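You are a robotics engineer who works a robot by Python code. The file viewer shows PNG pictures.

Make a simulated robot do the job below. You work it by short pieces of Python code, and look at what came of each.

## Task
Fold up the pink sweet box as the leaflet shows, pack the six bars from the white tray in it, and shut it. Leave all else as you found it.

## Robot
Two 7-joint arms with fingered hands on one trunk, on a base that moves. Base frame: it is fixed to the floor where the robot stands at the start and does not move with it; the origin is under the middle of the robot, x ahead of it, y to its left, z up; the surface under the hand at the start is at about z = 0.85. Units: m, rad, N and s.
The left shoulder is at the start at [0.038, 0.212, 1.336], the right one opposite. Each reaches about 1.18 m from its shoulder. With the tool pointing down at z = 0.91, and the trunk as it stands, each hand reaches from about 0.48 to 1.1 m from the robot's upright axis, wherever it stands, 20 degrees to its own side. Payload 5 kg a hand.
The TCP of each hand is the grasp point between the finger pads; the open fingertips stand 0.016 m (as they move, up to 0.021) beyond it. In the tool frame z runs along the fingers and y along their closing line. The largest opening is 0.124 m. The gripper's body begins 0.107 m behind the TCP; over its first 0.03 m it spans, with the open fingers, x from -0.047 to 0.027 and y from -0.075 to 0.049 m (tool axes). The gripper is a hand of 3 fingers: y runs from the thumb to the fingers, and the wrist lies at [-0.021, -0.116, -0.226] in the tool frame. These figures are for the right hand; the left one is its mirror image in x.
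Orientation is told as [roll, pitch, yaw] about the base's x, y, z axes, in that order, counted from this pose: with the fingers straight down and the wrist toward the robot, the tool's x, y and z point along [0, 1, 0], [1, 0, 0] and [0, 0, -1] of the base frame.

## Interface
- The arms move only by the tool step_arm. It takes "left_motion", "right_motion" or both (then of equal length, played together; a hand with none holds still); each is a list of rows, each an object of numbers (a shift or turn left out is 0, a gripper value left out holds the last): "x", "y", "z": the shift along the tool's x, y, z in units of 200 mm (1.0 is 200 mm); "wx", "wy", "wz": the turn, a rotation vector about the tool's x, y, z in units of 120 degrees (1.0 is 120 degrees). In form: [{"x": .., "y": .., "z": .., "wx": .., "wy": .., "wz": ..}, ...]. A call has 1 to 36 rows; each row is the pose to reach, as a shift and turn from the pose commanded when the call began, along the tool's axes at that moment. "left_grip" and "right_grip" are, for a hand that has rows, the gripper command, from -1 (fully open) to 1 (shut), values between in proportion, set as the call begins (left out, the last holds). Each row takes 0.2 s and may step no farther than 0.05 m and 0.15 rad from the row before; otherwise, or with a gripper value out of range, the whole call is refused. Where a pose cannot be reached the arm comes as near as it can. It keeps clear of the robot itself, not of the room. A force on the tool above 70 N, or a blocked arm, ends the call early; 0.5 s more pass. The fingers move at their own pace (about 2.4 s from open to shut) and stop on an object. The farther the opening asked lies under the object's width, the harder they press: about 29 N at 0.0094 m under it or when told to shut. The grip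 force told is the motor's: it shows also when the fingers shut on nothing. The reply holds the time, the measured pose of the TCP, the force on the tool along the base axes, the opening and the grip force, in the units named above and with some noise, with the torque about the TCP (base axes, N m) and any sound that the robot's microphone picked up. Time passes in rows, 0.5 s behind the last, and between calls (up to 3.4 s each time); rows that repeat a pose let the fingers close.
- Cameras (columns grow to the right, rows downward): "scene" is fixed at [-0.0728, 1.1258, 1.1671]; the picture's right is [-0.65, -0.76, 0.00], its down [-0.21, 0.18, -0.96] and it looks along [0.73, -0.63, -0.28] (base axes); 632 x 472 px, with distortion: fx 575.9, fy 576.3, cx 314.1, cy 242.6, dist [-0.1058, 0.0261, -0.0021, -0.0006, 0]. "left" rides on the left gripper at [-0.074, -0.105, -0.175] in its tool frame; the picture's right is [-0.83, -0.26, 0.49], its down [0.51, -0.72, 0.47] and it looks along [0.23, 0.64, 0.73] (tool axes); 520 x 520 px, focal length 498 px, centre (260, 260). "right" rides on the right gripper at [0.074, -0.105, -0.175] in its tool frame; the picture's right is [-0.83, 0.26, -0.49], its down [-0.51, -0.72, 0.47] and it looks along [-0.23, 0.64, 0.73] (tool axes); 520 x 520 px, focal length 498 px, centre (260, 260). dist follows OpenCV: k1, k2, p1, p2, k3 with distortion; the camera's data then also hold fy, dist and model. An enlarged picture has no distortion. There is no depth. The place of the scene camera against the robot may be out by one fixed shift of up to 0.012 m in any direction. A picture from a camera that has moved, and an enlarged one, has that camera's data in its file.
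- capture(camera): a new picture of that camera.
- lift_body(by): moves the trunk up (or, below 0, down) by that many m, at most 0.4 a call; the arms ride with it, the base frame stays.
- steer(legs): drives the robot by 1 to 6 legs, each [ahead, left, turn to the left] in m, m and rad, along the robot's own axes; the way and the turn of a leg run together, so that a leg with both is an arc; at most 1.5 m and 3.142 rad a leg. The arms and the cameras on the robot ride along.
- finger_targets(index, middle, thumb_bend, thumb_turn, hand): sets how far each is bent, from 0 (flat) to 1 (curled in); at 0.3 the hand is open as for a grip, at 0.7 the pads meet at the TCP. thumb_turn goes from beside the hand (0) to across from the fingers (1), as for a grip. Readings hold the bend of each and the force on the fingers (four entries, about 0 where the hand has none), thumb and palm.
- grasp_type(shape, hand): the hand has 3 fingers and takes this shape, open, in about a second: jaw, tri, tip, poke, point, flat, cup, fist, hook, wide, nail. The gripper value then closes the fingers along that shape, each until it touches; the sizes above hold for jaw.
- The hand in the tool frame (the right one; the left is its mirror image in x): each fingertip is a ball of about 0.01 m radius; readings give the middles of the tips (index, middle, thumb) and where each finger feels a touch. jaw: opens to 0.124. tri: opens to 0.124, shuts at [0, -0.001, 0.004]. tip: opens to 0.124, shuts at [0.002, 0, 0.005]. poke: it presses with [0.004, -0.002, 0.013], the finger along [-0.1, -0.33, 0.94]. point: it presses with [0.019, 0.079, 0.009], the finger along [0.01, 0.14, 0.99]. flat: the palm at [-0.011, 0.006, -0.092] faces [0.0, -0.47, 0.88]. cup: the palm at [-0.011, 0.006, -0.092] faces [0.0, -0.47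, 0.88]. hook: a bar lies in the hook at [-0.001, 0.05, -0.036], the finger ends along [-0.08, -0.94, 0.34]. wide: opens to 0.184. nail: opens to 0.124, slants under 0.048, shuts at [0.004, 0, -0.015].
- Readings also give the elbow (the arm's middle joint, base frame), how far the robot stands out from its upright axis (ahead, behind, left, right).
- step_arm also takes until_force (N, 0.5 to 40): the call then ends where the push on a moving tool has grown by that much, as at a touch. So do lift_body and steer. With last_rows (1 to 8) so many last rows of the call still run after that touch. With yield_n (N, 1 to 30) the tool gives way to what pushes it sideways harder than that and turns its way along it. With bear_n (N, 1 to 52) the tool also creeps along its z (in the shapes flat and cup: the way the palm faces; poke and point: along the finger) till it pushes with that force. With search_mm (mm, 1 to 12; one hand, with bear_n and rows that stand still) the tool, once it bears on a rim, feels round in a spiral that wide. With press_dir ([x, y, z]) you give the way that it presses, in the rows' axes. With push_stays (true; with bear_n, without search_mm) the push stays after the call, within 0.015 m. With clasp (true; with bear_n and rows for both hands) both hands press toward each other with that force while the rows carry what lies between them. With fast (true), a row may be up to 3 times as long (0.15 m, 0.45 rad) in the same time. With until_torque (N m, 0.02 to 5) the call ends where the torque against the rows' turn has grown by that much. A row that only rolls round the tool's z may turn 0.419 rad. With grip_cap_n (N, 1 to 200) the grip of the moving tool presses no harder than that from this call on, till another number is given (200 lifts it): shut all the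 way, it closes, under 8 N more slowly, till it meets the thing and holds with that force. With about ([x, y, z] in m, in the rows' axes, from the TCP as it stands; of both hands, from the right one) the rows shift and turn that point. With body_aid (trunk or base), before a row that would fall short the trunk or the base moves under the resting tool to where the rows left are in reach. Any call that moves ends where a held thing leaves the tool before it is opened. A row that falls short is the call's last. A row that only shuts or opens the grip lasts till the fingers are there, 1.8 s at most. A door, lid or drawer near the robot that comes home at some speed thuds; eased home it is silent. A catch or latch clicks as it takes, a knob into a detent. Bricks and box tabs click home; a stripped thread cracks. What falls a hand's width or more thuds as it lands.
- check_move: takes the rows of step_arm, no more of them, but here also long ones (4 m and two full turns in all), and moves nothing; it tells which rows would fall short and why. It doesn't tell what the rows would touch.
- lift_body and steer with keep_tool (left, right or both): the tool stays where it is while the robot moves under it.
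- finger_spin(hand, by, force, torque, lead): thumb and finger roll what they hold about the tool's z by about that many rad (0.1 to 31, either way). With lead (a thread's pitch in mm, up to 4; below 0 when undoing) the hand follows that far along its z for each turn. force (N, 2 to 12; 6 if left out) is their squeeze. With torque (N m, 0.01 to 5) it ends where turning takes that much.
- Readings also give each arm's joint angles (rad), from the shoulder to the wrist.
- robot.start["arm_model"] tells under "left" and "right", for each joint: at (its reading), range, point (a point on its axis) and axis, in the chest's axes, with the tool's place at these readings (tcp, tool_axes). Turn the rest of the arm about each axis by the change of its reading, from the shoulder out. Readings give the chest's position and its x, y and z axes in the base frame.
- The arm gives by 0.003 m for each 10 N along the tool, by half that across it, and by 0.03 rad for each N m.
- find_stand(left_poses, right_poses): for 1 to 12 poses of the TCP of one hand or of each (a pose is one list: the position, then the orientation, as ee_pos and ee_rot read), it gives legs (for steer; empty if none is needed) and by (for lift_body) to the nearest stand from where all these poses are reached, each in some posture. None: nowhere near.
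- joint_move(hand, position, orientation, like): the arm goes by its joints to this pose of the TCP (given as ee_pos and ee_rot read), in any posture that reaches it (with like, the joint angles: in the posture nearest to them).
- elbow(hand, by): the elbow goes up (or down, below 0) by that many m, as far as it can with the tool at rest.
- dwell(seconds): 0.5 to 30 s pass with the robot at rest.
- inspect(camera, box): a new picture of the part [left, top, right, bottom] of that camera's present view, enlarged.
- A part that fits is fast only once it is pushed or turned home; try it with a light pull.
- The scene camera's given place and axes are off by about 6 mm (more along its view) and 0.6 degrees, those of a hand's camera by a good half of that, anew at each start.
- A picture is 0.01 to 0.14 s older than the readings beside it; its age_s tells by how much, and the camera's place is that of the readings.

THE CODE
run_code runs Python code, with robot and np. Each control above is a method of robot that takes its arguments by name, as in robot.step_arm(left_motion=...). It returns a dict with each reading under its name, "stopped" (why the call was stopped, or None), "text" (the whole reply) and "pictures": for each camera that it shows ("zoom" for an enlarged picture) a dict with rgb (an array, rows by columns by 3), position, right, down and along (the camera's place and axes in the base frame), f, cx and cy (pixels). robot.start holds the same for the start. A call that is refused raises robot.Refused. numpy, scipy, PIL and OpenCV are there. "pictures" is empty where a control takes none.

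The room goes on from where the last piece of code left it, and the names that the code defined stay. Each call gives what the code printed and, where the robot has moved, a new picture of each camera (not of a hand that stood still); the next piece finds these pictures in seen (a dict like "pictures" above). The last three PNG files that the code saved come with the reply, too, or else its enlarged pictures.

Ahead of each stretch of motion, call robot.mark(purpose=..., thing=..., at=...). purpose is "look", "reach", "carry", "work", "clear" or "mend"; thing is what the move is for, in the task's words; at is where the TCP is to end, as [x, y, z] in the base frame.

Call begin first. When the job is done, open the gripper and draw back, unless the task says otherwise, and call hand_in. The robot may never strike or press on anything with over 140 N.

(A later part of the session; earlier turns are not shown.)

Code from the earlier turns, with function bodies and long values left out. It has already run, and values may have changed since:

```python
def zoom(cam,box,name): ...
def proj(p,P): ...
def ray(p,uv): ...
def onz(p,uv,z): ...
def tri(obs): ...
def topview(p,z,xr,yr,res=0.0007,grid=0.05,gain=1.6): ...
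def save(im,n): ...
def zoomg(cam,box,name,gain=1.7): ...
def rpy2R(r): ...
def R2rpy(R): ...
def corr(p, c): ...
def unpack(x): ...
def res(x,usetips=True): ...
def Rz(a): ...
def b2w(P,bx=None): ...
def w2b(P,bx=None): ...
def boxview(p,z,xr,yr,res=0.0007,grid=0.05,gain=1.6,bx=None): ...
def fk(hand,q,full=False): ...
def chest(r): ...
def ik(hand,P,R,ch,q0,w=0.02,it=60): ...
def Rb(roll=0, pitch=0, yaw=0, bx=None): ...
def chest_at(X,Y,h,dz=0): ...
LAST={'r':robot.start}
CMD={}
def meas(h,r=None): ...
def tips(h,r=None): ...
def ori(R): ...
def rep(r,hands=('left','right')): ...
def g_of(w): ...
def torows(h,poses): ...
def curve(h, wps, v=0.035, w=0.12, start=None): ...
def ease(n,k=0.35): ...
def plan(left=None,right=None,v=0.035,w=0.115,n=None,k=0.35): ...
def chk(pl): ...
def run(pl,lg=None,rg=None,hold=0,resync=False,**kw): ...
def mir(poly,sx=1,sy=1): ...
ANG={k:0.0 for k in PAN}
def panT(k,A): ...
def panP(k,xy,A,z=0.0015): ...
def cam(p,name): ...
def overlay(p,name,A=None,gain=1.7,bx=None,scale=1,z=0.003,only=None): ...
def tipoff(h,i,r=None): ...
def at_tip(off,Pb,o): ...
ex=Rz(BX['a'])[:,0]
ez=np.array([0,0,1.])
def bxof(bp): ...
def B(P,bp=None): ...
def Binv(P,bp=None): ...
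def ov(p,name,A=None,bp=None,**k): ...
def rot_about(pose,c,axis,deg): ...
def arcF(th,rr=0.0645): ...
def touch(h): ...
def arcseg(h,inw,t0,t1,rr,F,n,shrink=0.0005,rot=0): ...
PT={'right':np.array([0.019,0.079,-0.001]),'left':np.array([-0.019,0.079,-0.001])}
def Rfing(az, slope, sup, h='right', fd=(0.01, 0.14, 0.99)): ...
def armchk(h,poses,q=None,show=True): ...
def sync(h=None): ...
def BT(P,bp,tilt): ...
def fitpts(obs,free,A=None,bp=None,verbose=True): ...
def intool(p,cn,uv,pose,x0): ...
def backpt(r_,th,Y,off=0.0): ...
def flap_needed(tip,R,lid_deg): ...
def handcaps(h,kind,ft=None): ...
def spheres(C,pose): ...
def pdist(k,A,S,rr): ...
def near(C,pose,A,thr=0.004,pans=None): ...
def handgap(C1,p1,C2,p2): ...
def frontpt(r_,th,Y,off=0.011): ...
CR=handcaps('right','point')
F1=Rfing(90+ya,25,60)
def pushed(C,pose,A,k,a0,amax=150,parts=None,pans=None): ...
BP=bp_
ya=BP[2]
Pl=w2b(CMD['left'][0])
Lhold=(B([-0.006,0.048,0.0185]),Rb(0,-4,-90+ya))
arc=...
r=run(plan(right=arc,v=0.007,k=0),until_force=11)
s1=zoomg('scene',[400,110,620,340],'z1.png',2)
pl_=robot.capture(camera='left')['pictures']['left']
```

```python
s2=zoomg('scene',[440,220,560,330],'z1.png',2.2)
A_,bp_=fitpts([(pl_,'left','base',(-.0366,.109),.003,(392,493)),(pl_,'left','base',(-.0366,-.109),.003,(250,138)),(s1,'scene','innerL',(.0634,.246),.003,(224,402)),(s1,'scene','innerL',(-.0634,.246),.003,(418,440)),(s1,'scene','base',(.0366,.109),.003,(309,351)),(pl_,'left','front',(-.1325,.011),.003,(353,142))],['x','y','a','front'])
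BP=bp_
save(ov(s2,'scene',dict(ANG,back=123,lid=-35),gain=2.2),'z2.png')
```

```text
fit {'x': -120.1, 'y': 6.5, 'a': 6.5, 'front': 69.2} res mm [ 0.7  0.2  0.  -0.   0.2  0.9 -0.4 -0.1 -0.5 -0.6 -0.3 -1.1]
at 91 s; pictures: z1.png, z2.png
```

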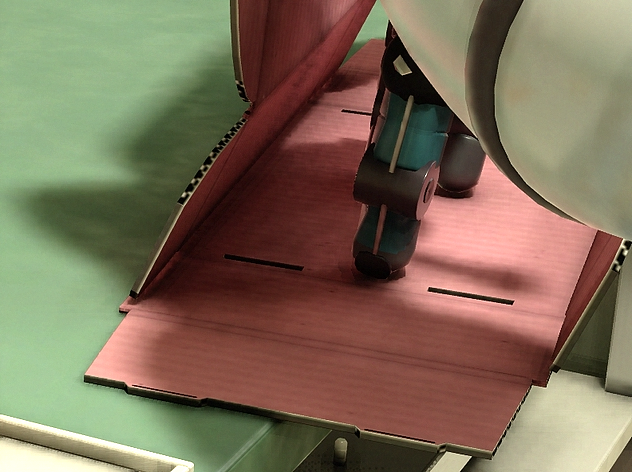

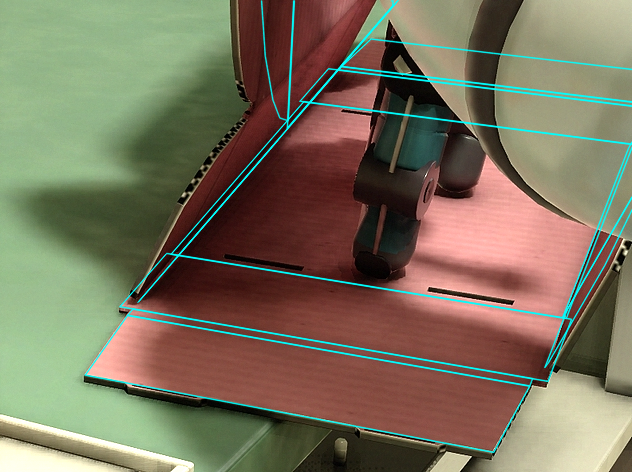

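```python
s3=zoomg('scene',[470,150,550,250],'z1.png',2.4)
sr=seen['right']
A_,_=fitpts([(s2,'scene','beL',(.1142,.1766),.0015,(181,202)),(s2,'scene','back',(.1325,.1128),.0015,(248,110)),(s1,'scene','dustL',(.192,.158),.0,(301,152)),(s1,'scene','dustL',(.2413,.158),.0,(323,113))],['back','lid','dustL'],A=dict(ANG,back=110,lid=-20))
save(ov(s1,'scene',dict(A_),gain=2.2),'z2.png')
save(ov(sr,'right',dict(A_),gain=2.2),'z3.png')
print(Binv(tips('right')))
```

```text
fit {'back': 110.8, 'lid': 2.5, 'dustL': -119.3} res mm [-0.5  0.3 -0.9  0.7 -5.5 18.9  0.9  5.8]
[[ 0.0571 -0.0815  0.0495]
 [-0.0239 -0.1613  0.0856]
 [-0.096  -0.0925  0.0868]]
at 91 s; pictures: z1.png, z2.png, z3.png
```

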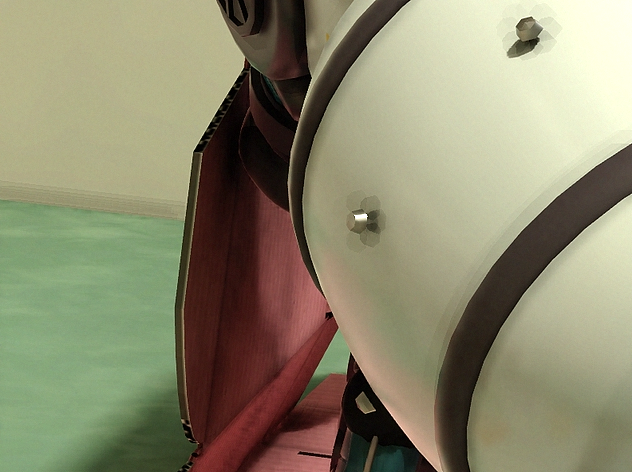

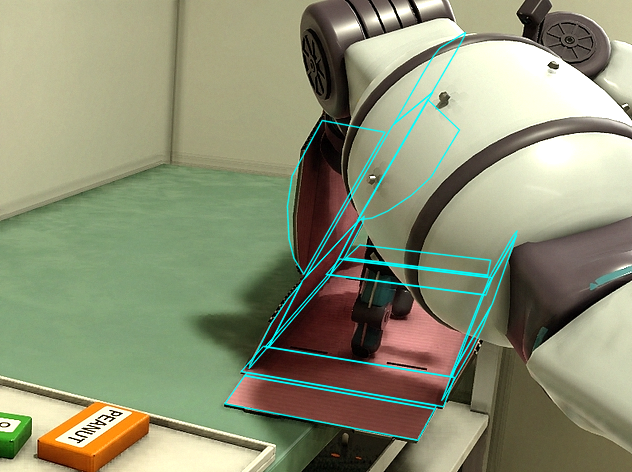

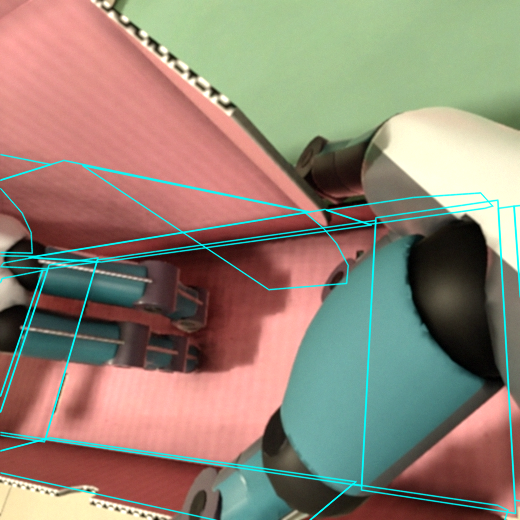

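```python
A_,_=fitpts([(s2,'scene','beL',(.1142,.1766),.0015,(181,202)),(s2,'scene','back',(.1325,.1128),.0015,(248,110)),(s3,'scene','dustL',(.192,.158),.0015,(180,305)),(s3,'scene','dustL',(.2413,.158),.0015,(198,152)),(s3,'scene','lid',(.260,.104),.0015,(247,68)),(sr,'right','dustR',(.2413,-.158),.0015,(233,108))],['back','lid','dustL','dustR'],A=dict(ANG,back=110,lid=-20))
save(np.hstack([ov(s1,'scene',dict(A_),gain=2.2),ov(sr,'right',dict(A_),gain=2.2)[:472]]),'z2.png')
Lp=meas('left'); Lp=(w2b(Lp[0]),Lp[1]); print(near(handcaps('left','jaw'),Lp,A_,thr=0.02))
Rp=meas('right'); Rp=(w2b(Rp[0]),Rp[1]); print(near(handcaps('right','point'),Rp,A_,thr=0.01))
r=LAST['r']; P,R,pts,axs=fk('left',r['left_joint angles'],True); cp,cR=chest(r); print(Binv(w2b(pts@cR.T+cp)))
```

```text
fit {'back': 110.9, 'lid': -19.0, 'dustL': -0.1, 'dustR': 42.5} res mm [-0.4  0.3 -0.8  0.8 -0.1  1.1 -0.   0.  -0.9  0.1  1.9  1.1]
['index-base 1', 'index-table 4', 'middle-base 1', 'middle-table 4', 'thumb-base 1', 'thumb-sideL 10', 'thumb-table 4', 'palm-lid 13', 'palm-tuck 16', 'palm-dustL 18', 'wrist-lid 7', 'wrist-tuck 7', 'wrist-dustL 7']
['index-back -5', 'index-lid -2', 'index-beR 1', 'index-dustR -2']
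[[-0.5289  0.2642  0.4841]
 [-0.5188  0.3474  0.4841]
 [-0.4502  0.3974  0.3684]
 [-0.2642  0.4894  0.1031]
 [-0.1635  0.3875  0.1303]
 [-0.0014  0.1615  0.2435]
 [ 0.0025  0.128   0.2   ]]
at 91 s; pictures: z2.png
```

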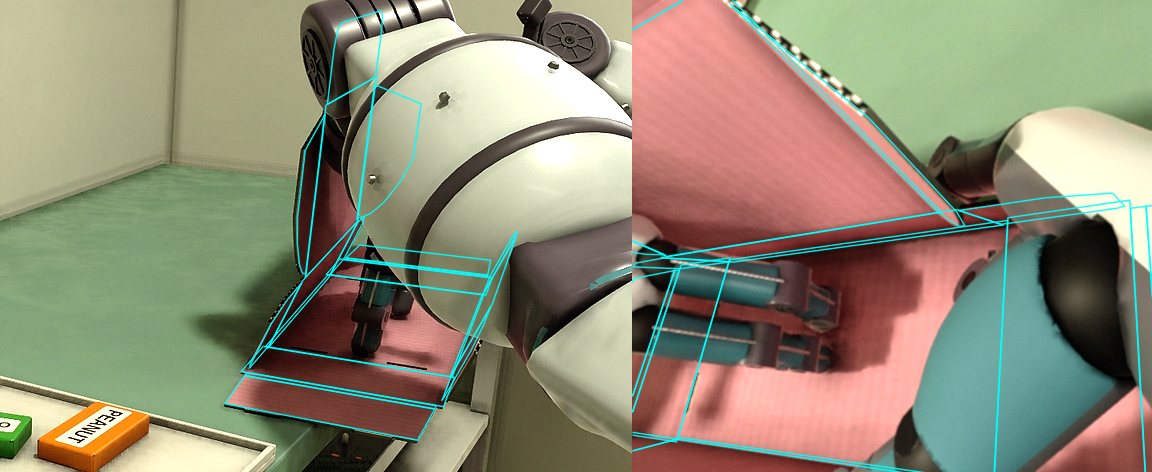

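```python
ANG.update(dustR=41,front=69.5); sync()
CL=handcaps('left','jaw'); tl=b2w(tips('left')); axL=tl[2]-tl[0]; axL/=np.linalg.norm(axL); exb=Rz(np.radians(BP[2]))@ex
def leanL(d,roll=True):
    P,R=rot_about(CMD['left'],tl[0],axL,-d); return (P-exb*0.0105*np.radians(d)*roll,R)
for d in(20,25,30,35):
    P,R=leanL(d); print(d,ori(R),near(CL,(w2b(P),R),dict(ANG,back=135,lid=-17),thr=0.02))
armchk('left',[(w2b(leanL(d)[0]),leanL(d)[1]) for d in(15,30)]);
c=chk({'left':[leanL(d) for d in(5,10,15,20,25,30)]})
```

```text
20 [  0.3 -24.1 -82.3] ['index-base -6', 'index-table -3', 'middle-base 3', 'middle-back 11', 'middle-lid 6', 'middle-table 6', 'thumb-base -7', 'thumb-lid 16', 'thumb-sideL 8', 'thumb-table -4', 'palm-lid -12', 'palm-tuck -13', 'palm-dustL -0', 'wrist-lid -14', 'wrist-tuck -17', 'wrist-dustL -9']
25 [  0.5 -29.1 -82.4] ['index-base -6', 'index-table -3', 'middle-base 6', 'middle-back 14', 'middle-lid 13', 'middle-table 9', 'thumb-base -7', 'thumb-sideL 8', 'thumb-table -4', 'palm-lid 2', 'palm-tuck 1', 'palm-dustL 9', 'wrist-lid -0', 'wrist-tuck -3', 'wrist-dustL 3']
30 [  0.6 -34.1 -82.6] ['index-base -5', 'index-front 17', 'index-table -2', 'middle-base 8', 'middle-back 16', 'middle-lid 15', 'middle-table 11', 'thumb-base -6', 'thumb-sideL 8', 'thumb-table -3', 'palm-front 20', 'palm-lid 13', 'palm-tuck 15', 'wrist-lid 14', 'wrist-tuck 12', 'wrist-dustL 17']
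35 [  0.7 -39.1 -82.7] ['index-base -5', 'index-front 10', 'index-table -2', 'middle-base 10', 'middle-back 17', 'middle-lid 17', 'middle-table 13', 'thumb-base -6', 'thumb-front 12', 'thumb-feL 18', 'thumb-sideL 8', 'thumb-table -3', 'palm-front 13']
left [-0.131  0.049  0.011] err 0.000 0.000 marg 0.51 [ 0.77  0.54 -0.84  2.01  0.79 -1.12 -0.55] elbow [-0.45  0.51  0.12] wrist [-0.2   0.17  0.23]
left [-0.133  0.048  0.013] err 0.000 0.000 marg 0.41 [ 0.7   0.58 -0.89  2.1   0.51 -0.96 -0.54] elbow [-0.49  0.53  0.11] wrist [-0.26  0.16  0.2 ]
CHECK every row is in reach
left fingertips at the last pose, as now bent (base frame): [[0.383, 0.241, 0.853], [0.403, 0.25, 0.866], [0.354, 0.345, 0.853]]
at 91 s; pictures: scene
```

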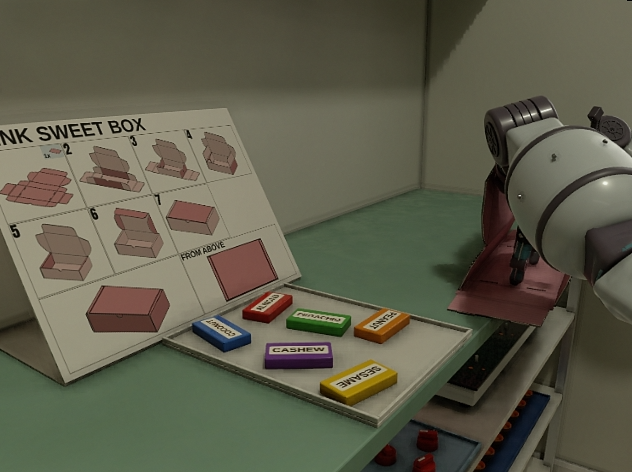

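```python
robot.mark(purpose='work',thing='pink sweet box, hold the floor panel and give the lid room',at=list(leanL(28)[0]))
R=CMD['left'][1]
r=run({'left':[leanL(d) for d in(3,8,13,18,23,27,28)]},bear_n=20,press_dir=[float(v) for v in R.T@(-ez)],push_stays=True)
print(Binv(tips('left')),touch('left'),Binv(tips('right'))[0],r['right_finger forces'])
s1=zoomg('scene',[400,110,620,340],'z1.png',2)
pl_=robot.capture(camera='left')['pictures']['left']; save(ov(pl_,'left',dict(ANG,back=115,lid=0)),'z2.png')
```

```text
t 93.2 stopped: None | []
  left P [-0.1357  0.0509  0.0192] rpy [  1.  -32.1 -82.9] F [-6.1 -0.5 16.8] open 0.0846 gf 0.8 ff [6.0, 0.1, 0.0, 0.1, 10.6, 0.1] elbow [-0.51  0.5   0.08]
   ["left joints allow a turn about the tool's z of: [4.014, -1.047]"]
[[-0.0155 -0.0071  0.0142]
 [ 0.0064 -0.0052  0.0254]
 [-0.0061  0.1002  0.0158]] [[-0.0135, 0.0582, 0.0145], None, [-0.0023, -0.0623, 0.0139]] [ 0.0544 -0.0808  0.0462] [3.7, 0.0, 0.0, 0.0, 0.0, 0.0]
at 93 s; pictures: scene, right, left, z1.png, z2.png
```

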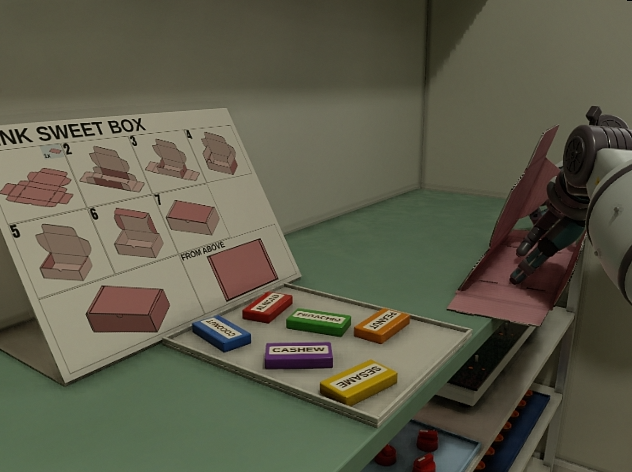

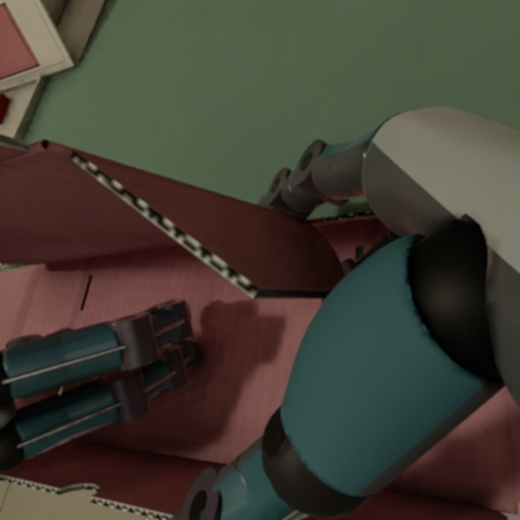

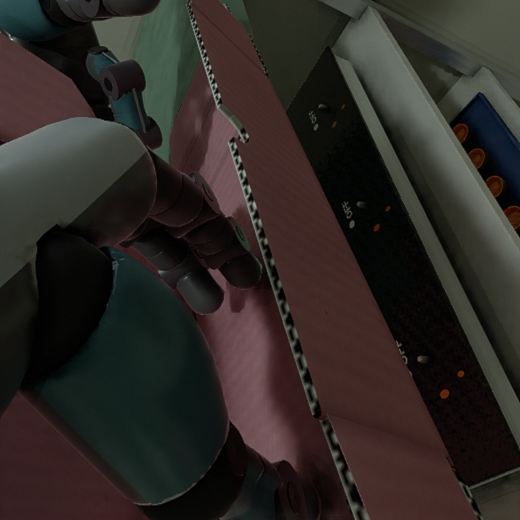

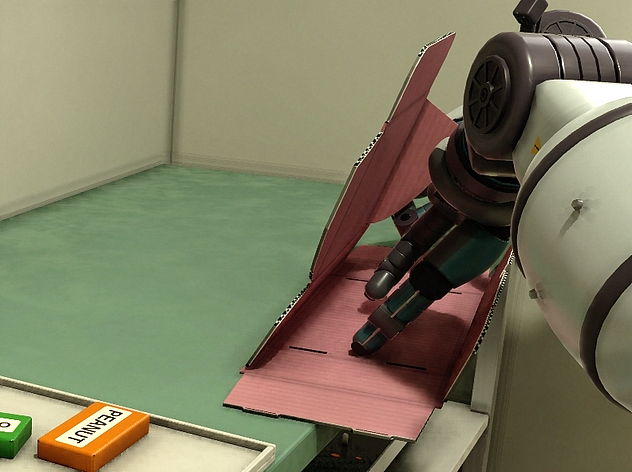

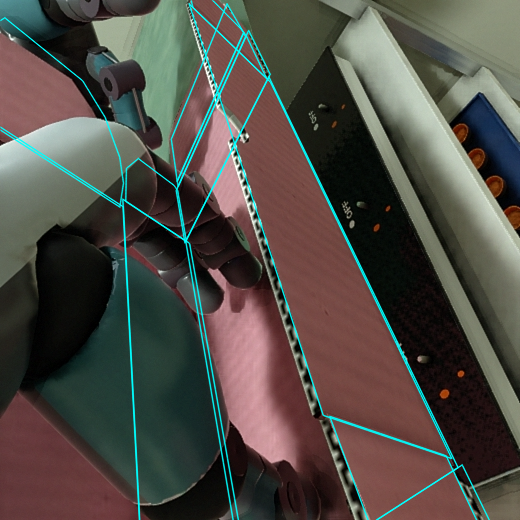

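```python
sync('right'); ya=BP[2]
arc=[at_tip(PT['right'],backpt(r_,t,-0.080,0.011),Rfing(97+ya-1,32,20)) for r_,t in[(0.046,130),(0.046,141),(0.046,151)]]
robot.mark(purpose='work',thing='back wall, overfold',at=list(b2w(arc[-1][0])))
r=run(plan(right=arc,v=0.007,k=0),until_force=7)
print(Binv(tips('right'))[0],touch('right'),Binv(tips('left')),r['left_finger forces'],r['left_force'])
s1=zoomg('scene',[400,110,620,340],'z1.png',2)
save(ov(s1,'scene',dict(ANG,back=135,lid=-12),gain=2),'z2.png')
```

```text
t 94.5 stopped: None | []
  right P [-0.1515 -0.091   0.0478] rpy [54.6 31.4 14. ] F [ 5.3 -1.5  4.9] open 0.142 gf 4.7 ff [7.7, 0.5, 0.0, 0.0, 0.9, 0.0] elbow [-0.62 -0.35  0.06]
   ["right joints allow a turn about the tool's z of: [2.618, -3.316]"]
[ 0.0427 -0.0816  0.0395] [[0.0182, 0.0797, 0.0007], [-0.0029, 0.028, -0.0419], [0.0222, -0.0381, -0.0773]] [[-0.0154 -0.0073  0.0143]
 [ 0.0065 -0.0054  0.0254]
 [-0.0062  0.0999  0.0157]] [7.0, 0.0, 0.1, 0.1, 10.7, 0.0] [-7.1, -0.9, 18.8]
at 95 s; pictures: scene, right, z1.png, z2.png
```

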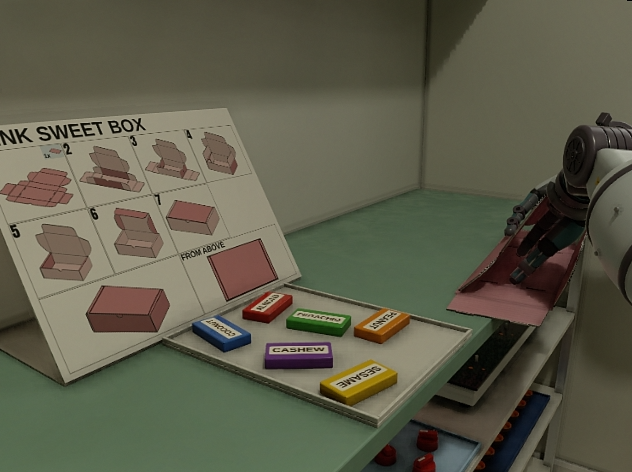

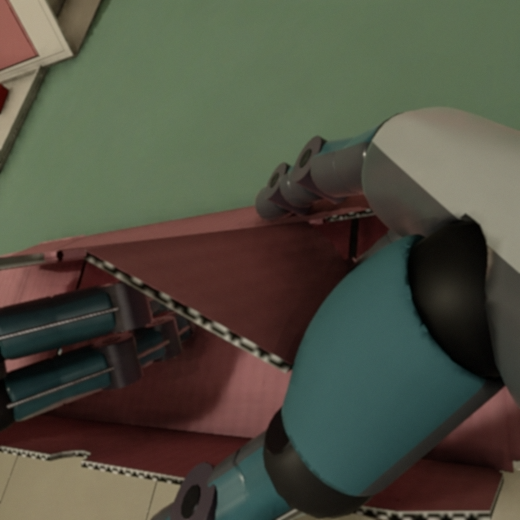

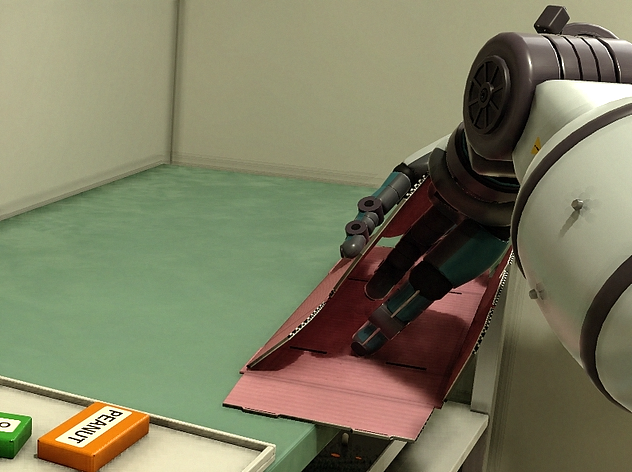

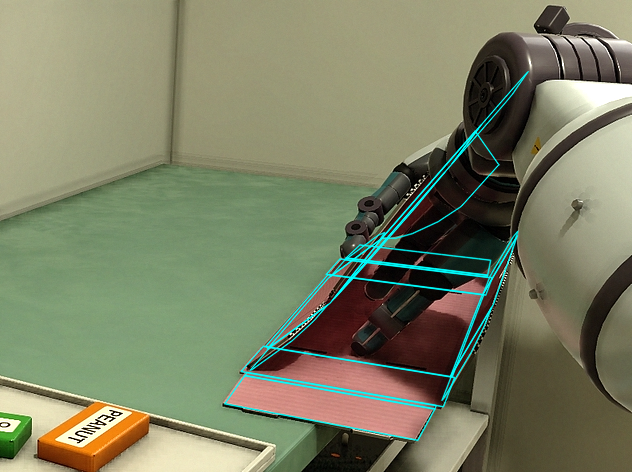

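```python
r=robot.dwell(seconds=3); rep(r,['right'])
sync('right')
FE=Rfing(90+ya,32,26)
rw=[at_tip(PT['right'],backpt(r_,t,Y,0.012),o) for r_,t,Y,o in[(0.047,125,-0.08,Rfing(96+ya,32,20)),(0.047,100,-0.082,Rfing(96+ya,32,21)),(0.046,75,-0.09,Rfing(96+ya,32,23)),(0.043,55,-0.115,Rfing(94+ya,32,25)),(0.038,52,-0.162,FE)]]
robot.mark(purpose='reach',thing='right back ear',at=list(b2w(rw[-1][0])))
r=run(plan(right=rw,v=0.02))
print(Binv(tips('right')),touch('right'))
s1=zoomg('scene',[380,110,620,340],'z1.png',2)
save(ov(s1,'scene',dict(ANG,back=68,lid=0),gain=2),'z2.png')
```

```text
t 97.6 stopped: None | []
  right P [-0.1515 -0.0912  0.0476] rpy [54.7 31.5 14.2] F [ 5.  -1.8  5.2] open 0.1435 gf 5.4 ff [8.0, 0.0, 0.0, 0.0, 1.8, 0.0] elbow [-0.62 -0.35  0.06]
t 98.7 stopped: stopped in row 4 (right hand): the held thing left the tool; the commanded pose is now the measured one | []
  right P [-0.125  -0.0885  0.0636] rpy [54.5 32.4 12.8] F [ 1.8 -0.5 -0.5] open 0.1363 gf 0.6 ff [1.7, 0.0, 0.1, 0.1, 0.0, 0.0] elbow [-0.58 -0.35  0.07]
   ["right joints allow a turn about the tool's z of: [2.618, -3.316]", 'stopped in row 4 (right hand): the held thing left the tool; the commanded pose is now the measured one']
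[[ 0.064  -0.0822  0.0493]
 [-0.0113 -0.1604  0.0906]
 [-0.0796 -0.0893  0.0932]] [[0.0153, 0.0727, 0.0016], None, None]
at 99 s; pictures: scene, right, z1.png, z2.png
```

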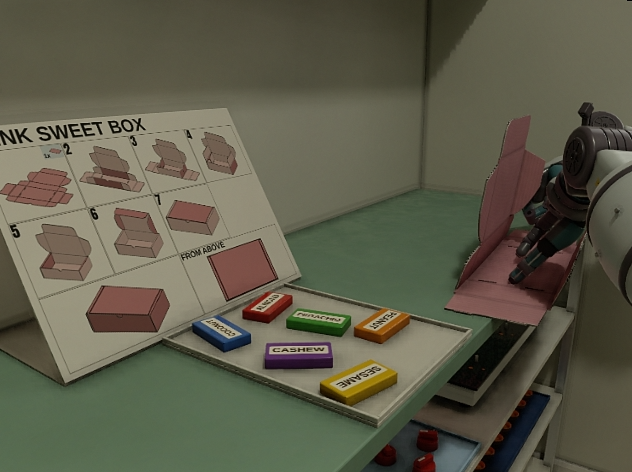

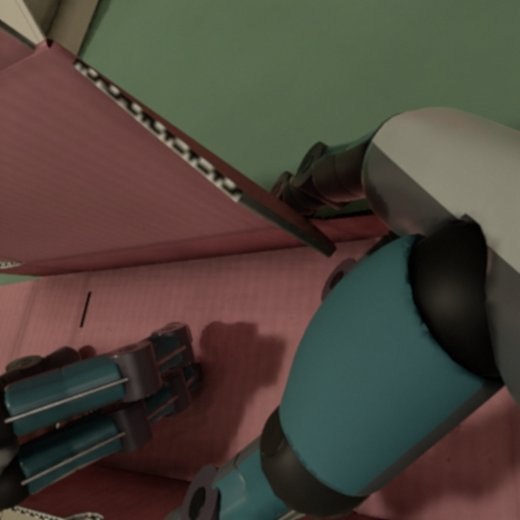

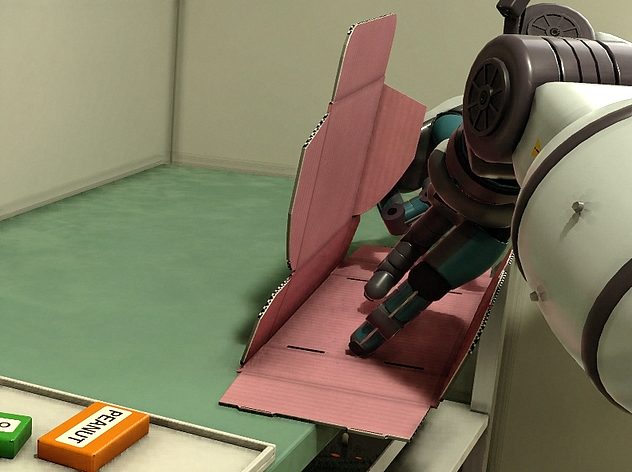

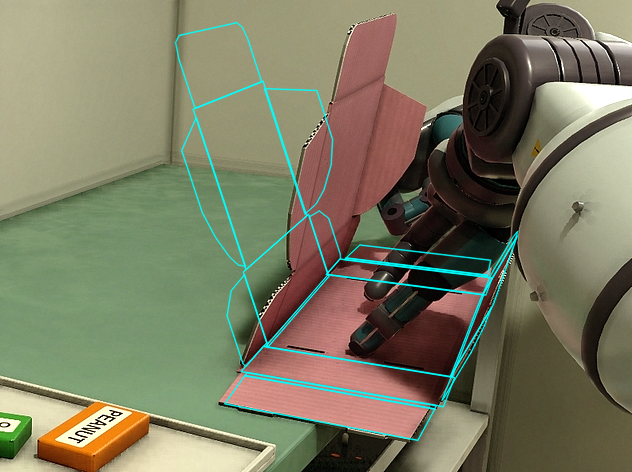

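```python
sync('right')
r=run(plan(right=rw[2:],v=0.02))
print(Binv(tips('right')),touch('right'),Binv(tips('left')),r['left_force'])
s1=zoomg('scene',[380,110,620,340],'z1.png',2)
save(ov(s1,'scene',dict(ANG,back=68,lid=0),gain=2),'z2.png')
```

```text
t 100.3 stopped: None | []
  right P [-0.0774 -0.1527  0.0439] rpy [57.6 26.3 -0.4] F [-0.4 -0.4 -0.2] open 0.1345 gf 0.1 ff [0.1, 0.0, 0.0, 0.0, 0.0, 0.0] elbow [-0.56 -0.37  0.08]
   ["right joints allow a turn about the tool's z of: [2.967, -2.443]"]
[[ 0.1019 -0.1621  0.0241]
 [ 0.0218 -0.2295  0.0713]
 [-0.0356 -0.1496  0.0787]] None [[-0.0121 -0.0104  0.0148]
 [ 0.0084 -0.0075  0.0251]
 [-0.0035  0.098   0.0156]] [-5.1, -0.7, 19.8]
at 100 s; pictures: scene, right, z1.png, z2.png
```

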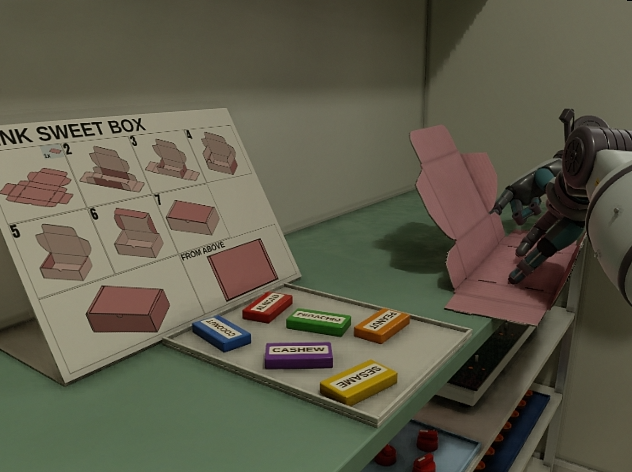

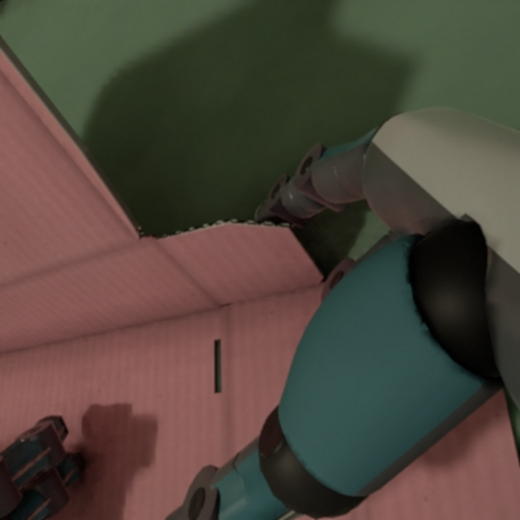

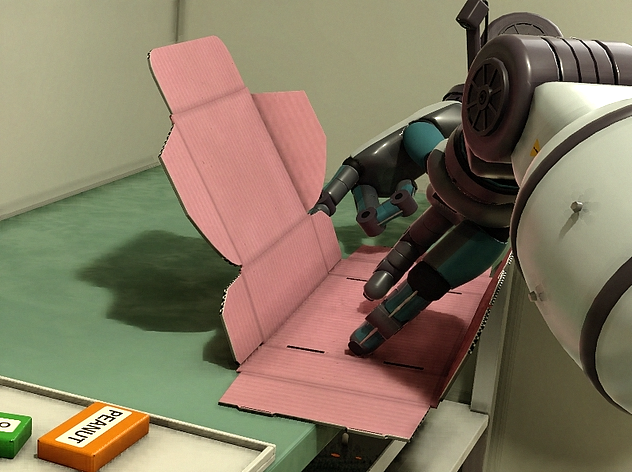

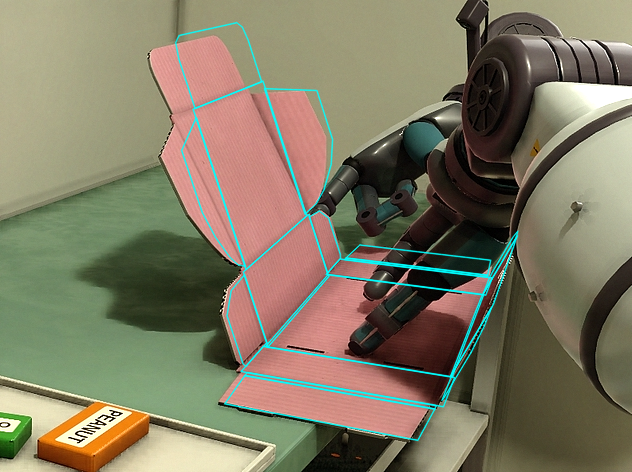

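```python
sr=seen['right']
A_,bp_=fitpts([(s1,'scene','innerL',(.0634,.246),.003,(219,401)),(s1,'scene','innerL',(-.0634,.246),.003,(407,439)),(s1,'scene','base',(.0366,.109),.003,(306,349)),(sr,'right','base',(.0366,-.109),.003,(218,366)),
(s1,'scene','dustL',(.2413,.158),.003,(161,158)),(s1,'scene','dustR',(.2413,-.158),.003,(304,91)),(s1,'scene','beL',(.1142,.1766),.003,(222,314)),(s1,'scene','lid',(.267,-.105),.003,(246,86)),(sr,'right','beR',(.1142,-.1766),.003,(289,227)),(sr,'right','back',(.1325,-.1128),.003,(157,238))],['x','y','a','back','lid','dustR','beR'],A=dict(ANG,back=66,lid=-3))
BP=bp_; ya=BP[2]; ANG.update(back=A_['back'],lid=A_['lid'],dustR=A_['dustR'])
def earpt(k,a,wall,s=0.049,u=0.028,off=0.0115):
    sx=1 if k[0]=='b' else -1; sy=1 if k[2]=='L' else -1
    A=dict(ANG); A[k]=a; A['back' if sx>0 else 'front']=wall
    return B(panP(k,(sx*(0.069+u),sy*(0.1125+s)),A,z=0.0015-off)[0])
FE=Rfing(90+ya,32,26)
e1=[(a,ANG['back']+d) for a,d in[(0,0),(20,4),(45,5),(70,3),(95,0),(118,-3),(138,-5)]]
wb=[at_tip(PT['right'],earpt('beR',a,w_),FE) for a,w_ in e1]
Lp=meas('left'); Lp=(w2b(Lp[0]),Lp[1]); CL=handcaps('left','jaw')
for p,(a,w_) in zip(wb,e1): print(a,Binv(earpt('beR',a,w_)),near(CR,p,dict(ANG,beR=min(a,135),back=w_),thr=0.006),handgap(CR,p,CL,Lp))
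A1=dict(ANG,beR=70)
e2=[(a,ANG['front']+d) for a,d in[(0,0),(20,4),(45,5),(70,3),(95,0),(118,-3),(138,-5)]]
FE2=Rfing(84+ya,32,26)
wf=[at_tip(PT['right'],earpt('feR',a,w_),FE2) for a,w_ in e2]
for p,(a,w_) in zip(wf,e2): print(a,Binv(earpt('feR',a,w_)),near(CR,p,dict(A1,feR=min(a,135),front=w_),thr=0.006),handgap(CR,p,CL,Lp))
```

```text
fit {'x': -119.5, 'y': 6.5, 'a': 5.5, 'back': 67.2, 'lid': -6.6, 'dustR': 44.5, 'beR': -2.2} res mm [-0.6  0.4  1.5 -0.1 -0.5  0.3  0.5  0.1 -0.3 -1.6 -0.2 -0.5 -0.1  0.2  0.5  1.6  0.1  0.  -0.2 -0.1]
0 [ 0.0905 -0.1615  0.0229] ['index-beR -4'] (0.117, 'thumb-index')
20 [ 0.0724 -0.1625  0.0299] ['index-beR -0'] (0.122, 'thumb-index')
45 [ 0.0523 -0.1553  0.0363] ['index-beR 0'] (0.12, 'thumb-index')
70 [ 0.0389 -0.1401  0.0421] ['index-beR 0'] (0.11, 'thumb-index')
95 [ 0.0339 -0.1197  0.0466] ['index-beR 1'] (0.092, 'thumb-palm')
118 [ 0.0374 -0.0996  0.0479] ['index-beR 1'] (0.072, 'thumb-palm')
138 [ 0.0455 -0.0838  0.0455] ['index-beR -1'] (0.055, 'thumb-palm')
0 [-0.0896 -0.1615  0.0237] ['index-feR -4'] (0.141, 'index-index')
20 [-0.0712 -0.1625  0.03  ] ['index-feR 1'] (0.135, 'index-index')
45 [-0.0509 -0.1553  0.0356] ['index-feR 1'] (0.124, 'index-index')
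70 [-0.0373 -0.1401  0.0409] ['index-feR 1'] (0.107, 'index-index')
95 [-0.0321 -0.1197  0.0452] ['index-feR 0'] (0.087, 'index-index')
118 [-0.0355 -0.0996  0.0466] ['index-feR 0'] (0.067, 'index-index')
138 [-0.0437 -0.0838  0.0446] ['index-feR -3', 'middle-front 2', 'middle-feR 2'] (0.052, 'index-index')
at 100 s; pictures: none, as the robot has not moved
```

```python
def go(left=None,right=None,lg=None,rg=None,v=0.035,w=0.115,k=0.35,**kw):
    pl=plan(left=left,right=right,v=v,w=w,k=k)
    n=len(next(iter(pl.values())))
    if n>36: raise ValueError('too many rows %d'%n)
    r=run(pl,lg=lg,rg=rg,**kw)
    while r['stopped'] and 'held thing left' in r['stopped']:
        i=int(r['stopped'].split('row ')[1].split()[0]); h0=next(iter(pl))
        d=[np.linalg.norm(p[0]-CMD[h0][0]) for p in pl[h0][:i]]; j=min(int(np.argmin(d))+1,len(pl[h0])-1)
        rest={h:[(w2b(p[0]),p[1]) for p in ps[j:]] for h,ps in pl.items()}
        pl=plan(**rest,v=v,w=w,k=k); r=run(pl,**kw)
    return r
sync('right')
e1=[(a,ANG['back']+d) for a,d in[(0,0),(20,4),(45,5),(70,3),(95,0),(118,-3),(135,-5),(146,-7)]]
wb=[at_tip(PT['right'],earpt('beR',a,w_),FE) for a,w_ in e1]
robot.mark(purpose='work',thing='right back ear, fold in',at=list(b2w(wb[-1][0])))
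r=go(right=wb,v=0.015)
print(Binv(tips('right'))[0],touch('right'))
s1=zoomg('scene',[470,170,580,280],'z1.png',2)
tr=[at_tip(PT['right'],earpt('beR',a,67,s=s_),FE) for a,s_ in[(120,0.05),(90,0.051),(62,0.053)]]+[at_tip(PT['right'],B(p),FE2) for p in[(0.01,-0.185,0.052),(-0.06,-0.2,0.04),(-0.10,-0.192,0.026),(-0.104,-0.165,0.02)]]
pl=plan(right=tr,v=0.028)
print([near(CR,(w2b(p[0]),p[1]),dict(ANG,beR=70)) for p in pl['right']])
```

```text
t 103.4 stopped: None | []
  right P [-0.1378 -0.0739  0.0626] rpy [58.4 23.3 -3. ] F [ 0.8  0.1 -0.1] open 0.1337 gf 0.6 ff [0.6, 0.1, 0.0, 0.0, 0.1, 0.1] elbow [-0.62 -0.35  0.06]
   ["right joints allow a turn about the tool's z of: [2.269, -3.491]"]
[ 0.051  -0.0782  0.0431] [[0.0255, 0.0855, 0.0074], None, None]
[['index-beR -7'], ['index-beR -12'], ['index-beR 3'], [], [], [], [], [], [], []]
at 103 s; pictures: scene, right, z1.png
```

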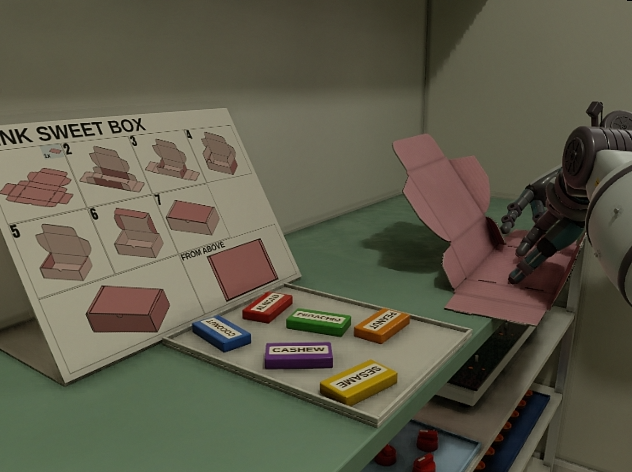

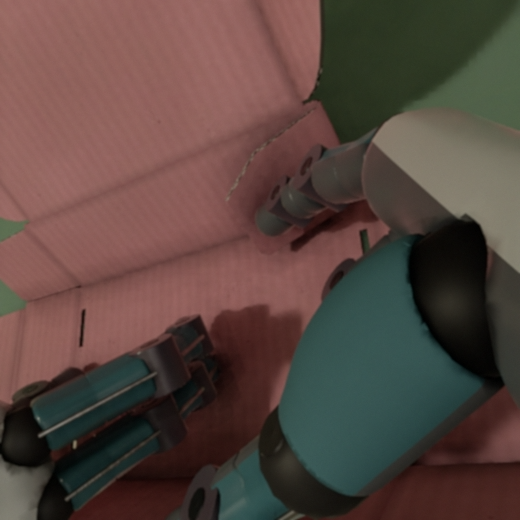

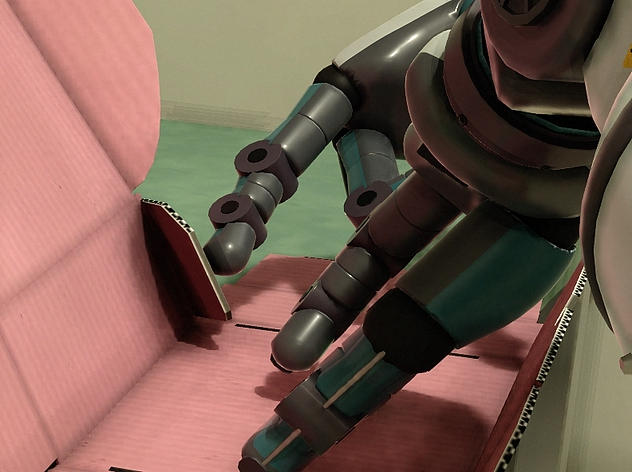

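```python
sr=seen['right']
A_,_=fitpts([(s1,'scene','beR',(.1142,-.1766),.0015,(200,252)),(s1,'scene','beR',(.076,-.1766),.0015,(229,311)),(s1,'scene','beR',(.1274,-.1518),.0015,(188,226)),(sr,'right','beR',(.1142,-.1766),.0015,(226,200)),(sr,'right','back',(.1325,-.1128),.003,(316,100))],['back','beR'],A=dict(ANG,back=60,beR=135))
```

```text
fit {'back': 64.6, 'beR': 151.1} res mm [-0.9 -7.4  0.4  2.7 -6.9 -9.4  3.9  3.1  3.   3.7]
at 103 s; pictures: none, as the robot has not moved
```

```python
A=dict(ANG,back=63,beR=140)
save(np.hstack([ov(s1,'scene',A,gain=2.2,z=0.0015,only=['back','beR','lid','base']),ov(sr,'right',A,gain=2.2,z=0.0015,only=['back','beR','lid','base'])[:472]]),'z1.png')
```

```text
at 103 s; pictures: z1.png
```

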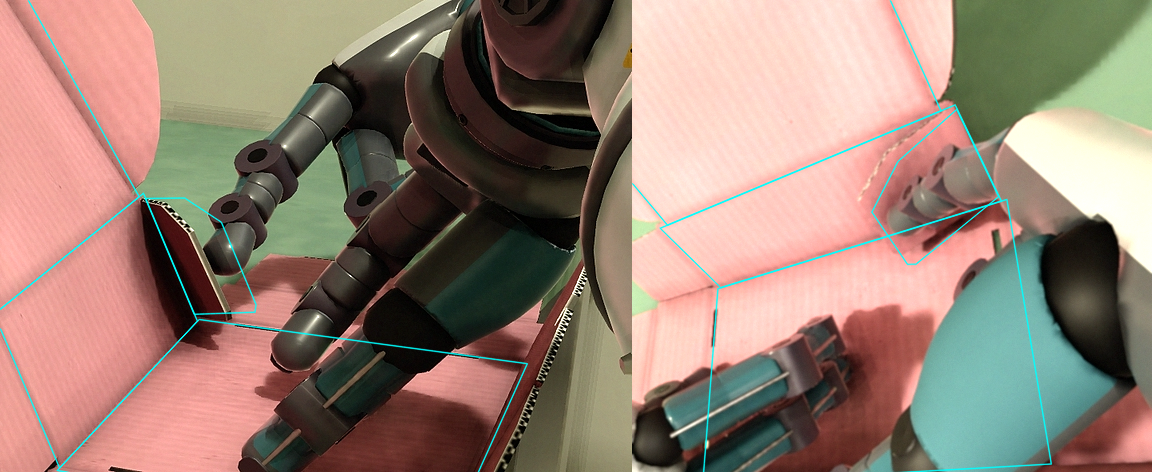

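```python
robot.mark(purpose='reach',thing='right front ear',at=list(b2w(tr[-1][0])))
tr=[at_tip(PT['right'],earpt('beR',a,67,s=s_),FE) for a,s_ in[(122,0.05),(92,0.052),(68,0.055)]]+[at_tip(PT['right'],B(p),FE2) for p in[(0.0,-0.18,0.05),(-0.06,-0.2,0.04),(-0.10,-0.192,0.026),(-0.104,-0.165,0.021)]]
r=go(right=tr,v=0.028)
s1=zoomg('scene',[470,170,580,280],'z1.png',2)
sr=robot.capture(camera='right')['pictures']['right']
A=dict(ANG,beR=80)
save(np.hstack([ov(s1,'scene',A,gain=2.2,z=0.0015,only=['back','beR','lid','base']),ov(sr,'right',A,gain=2.2,z=0.0015)[:472]]),'z1.png')
print(Binv(tips('right'))[0],touch('right'))
```

```text
t 105.8 stopped: None | []
  right P [-0.2847 -0.1682  0.0409] rpy [ 60.5  13.8 -14.5] F [-0.   0.3  0.1] open 0.1342 gf 0.1 ff [0.0, 0.0, 0.1, 0.0, 0.0, 0.0] elbow [-0.8  -0.36  0.08]
   ["right joints allow a turn about the tool's z of: [2.269, -3.665]"]
[-0.1048 -0.1662  0.0208] None
at 106 s; pictures: scene, right, z1.png
```

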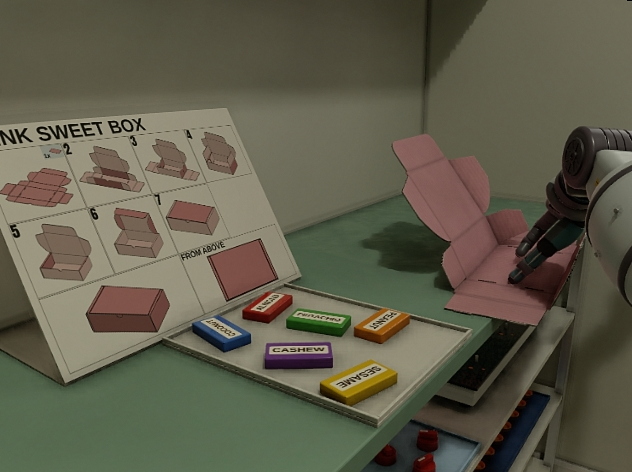

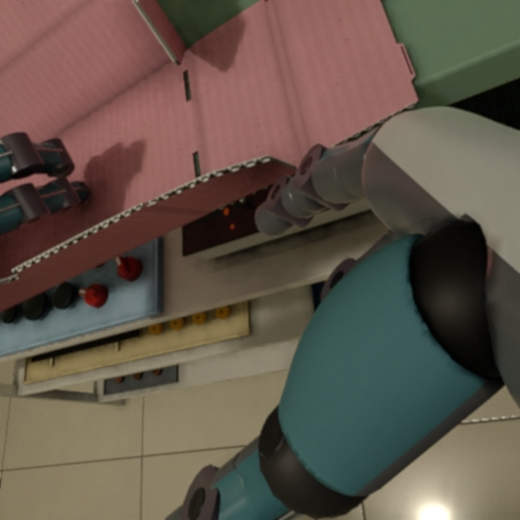

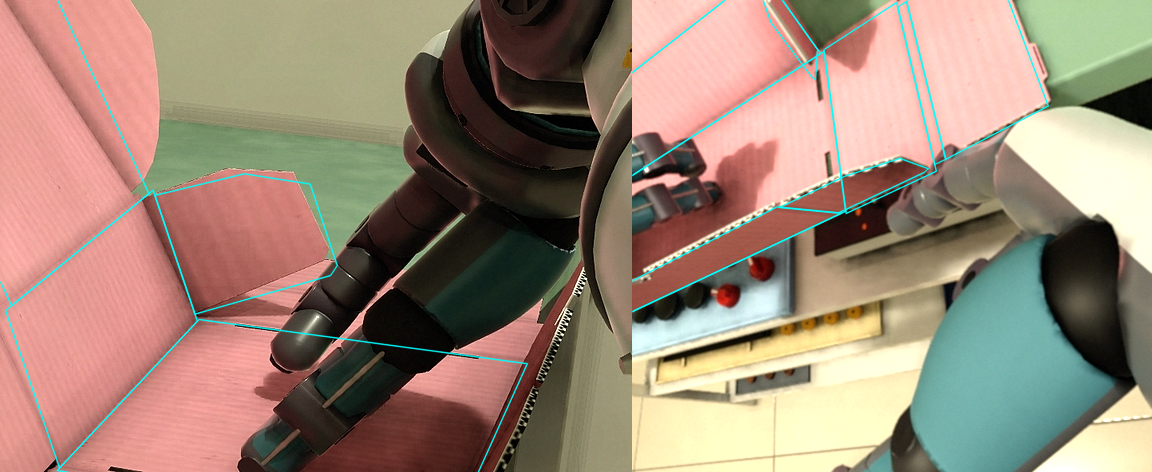

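```python
ANG.update(beR=80,back=62); sync('right')
e2=[(a,ANG['front']+d,az,su) for a,d,az,su in[(0,0,84,26),(20,3,84,26),(45,4,85,28),(70,3,86,30),(95,1,88,32),(118,-1,90,34),(135,-2,91,35),(146,-3,92,35)]]
wf=[at_tip(PT['right'],earpt('feR',a,w_),Rfing(az+ya,32,su)) for a,w_,az,su in e2]
for p,(a,w_,_,_) in zip(wf[-3:],e2[-3:]): print(a,near(CR,p,dict(ANG,feR=a,front=w_),thr=0.006),handgap(CR,p,CL,Lp))
robot.mark(purpose='work',thing='right front ear, fold in',at=list(b2w(wf[-1][0])))
r=go(right=wf,v=0.015)
print(Binv(tips('right'))[0],touch('right'))
sr=robot.capture(camera='right')['pictures']['right']; pl_=robot.capture(camera='left')['pictures']['left']
A=dict(ANG,feR=150,front=67)
save(np.hstack([ov(pl_,'left',A,gain=2.2,z=0.0015),ov(sr,'right',A,gain=2.2,z=0.0015)]),'z1.png')
```

```text
118 ['index-feR 0'] (0.067, 'index-index')
135 ['index-feR 0'] (0.054, 'index-index')
146 ['index-feR -0', 'middle-front 0', 'middle-feR 2'] (0.047, 'index-index')
t 108.2 stopped: None | []
  right P [-0.2329 -0.0832  0.0702] rpy [58.7 26.1 -8.8] F [-0.5 -8.1  2.6] open 0.1347 gf 3.3 ff [0.7, 6.3, 0.0, 0.1, 0.0, 0.0] elbow [-0.69 -0.37  0.07]
   ["right joints allow a turn about the tool's z of: [2.094, -3.84]"]
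[-0.0471 -0.0821  0.0407] [[0.0166, 0.0743, 0.007], [-0.0134, 0.0321, -0.0284], None]
at 108 s; pictures: scene, right, z1.png
```

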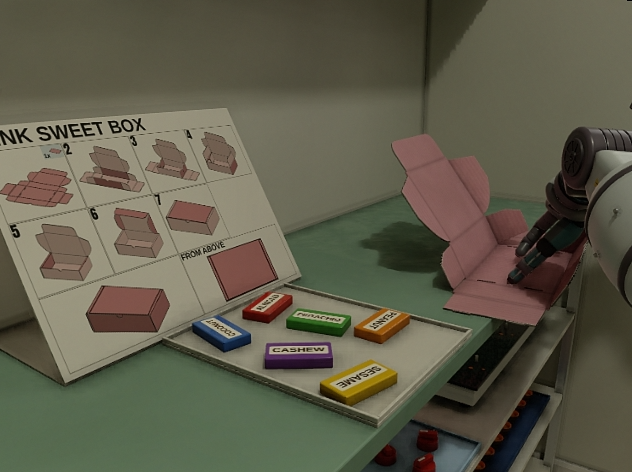

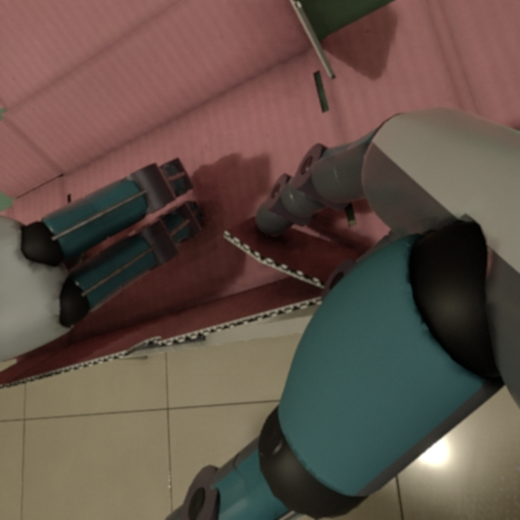

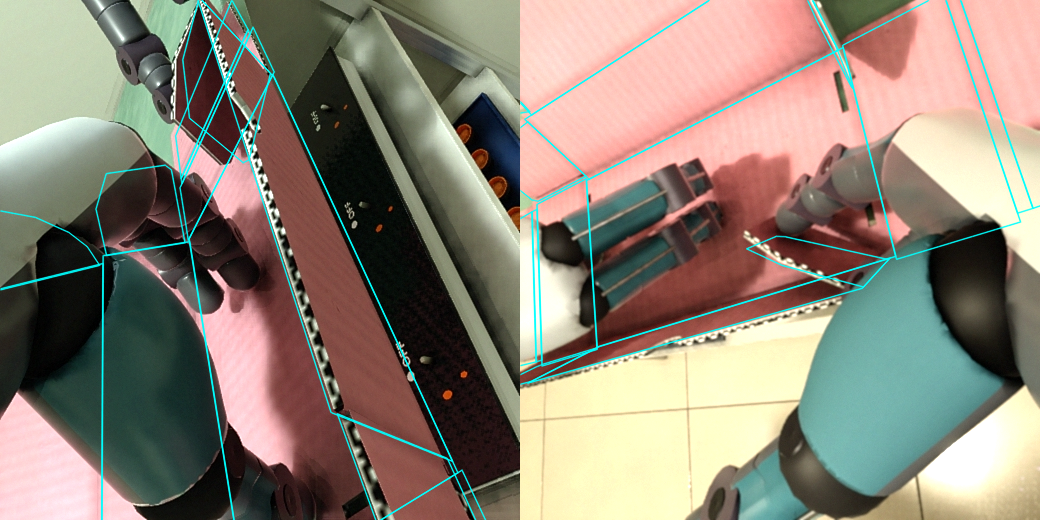

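```python
A_,bp_=fitpts([(sr,'right','base',(.0366,-.109),.003,(321,91)),(pl_,'left','front',(-.1325,.1128),.0015,(340,410)),(pl_,'left','front',(-.1325,.011),.0015,(248,130)),(sr,'right','front',(-.1325,-.011),.0015,(160,339)),(sr,'right','feR',(-.1142,-.1766),.0015,(226,235))],['x','y','a','front','feR'],A=dict(ANG,feR=138,front=67))
BP=bp_; ya=BP[2]; sync('right')
wf=[at_tip(PT['right'],earpt('feR',a,w_),Rfing(az+ya,32,su)) for a,w_,az,su in[(141,66,101,36),(149,66,110,37)]]
print(near(CR,wf[-1],dict(ANG,feR=150,front=66),thr=0.01),handgap(CR,wf[-1],CL,Lp))
robot.mark(purpose='work',thing='right front ear, fold in',at=list(b2w(wf[-1][0])))
r=go(right=wf,v=0.012)
print(Binv(tips('right'))[0],touch('right'))
sr=robot.capture(camera='right')['pictures']['right']; pl_=robot.capture(camera='left')['pictures']['left']
A=dict(ANG,feR=150,front=66)
save(np.hstack([ov(pl_,'left',A,gain=2.2,z=0.0015),ov(sr,'right',A,gain=2.2,z=0.0015)]),'z1.png')
```

```text
fit {'x': -116.4, 'y': 7.4, 'a': 5.6, 'front': 63.4, 'feR': 143.5} res mm [-0.6 -0.1 -0.   0.5 -1.1  0.2  0.7  0.8  0.8  0.1]
['index-feR 1'] (0.045, 'index-index')
t 109.3 stopped: None | []
  right P [-0.2265 -0.0969  0.0735] rpy [47.9 46.5 14.1] F [ 0.5 -0.3  0.2] open 0.1346 gf 0.5 ff [0.6, 0.0, 0.0, 0.1, 0.0, 0.1] elbow [-0.62 -0.39  0.09]
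   ["right joints allow a turn about the tool's z of: [2.793, -3.491]"]
[-0.0485 -0.0749  0.0414] [[0.0173, 0.0755, 0.008], None, None]
at 109 s; pictures: scene, right, z1.png
```

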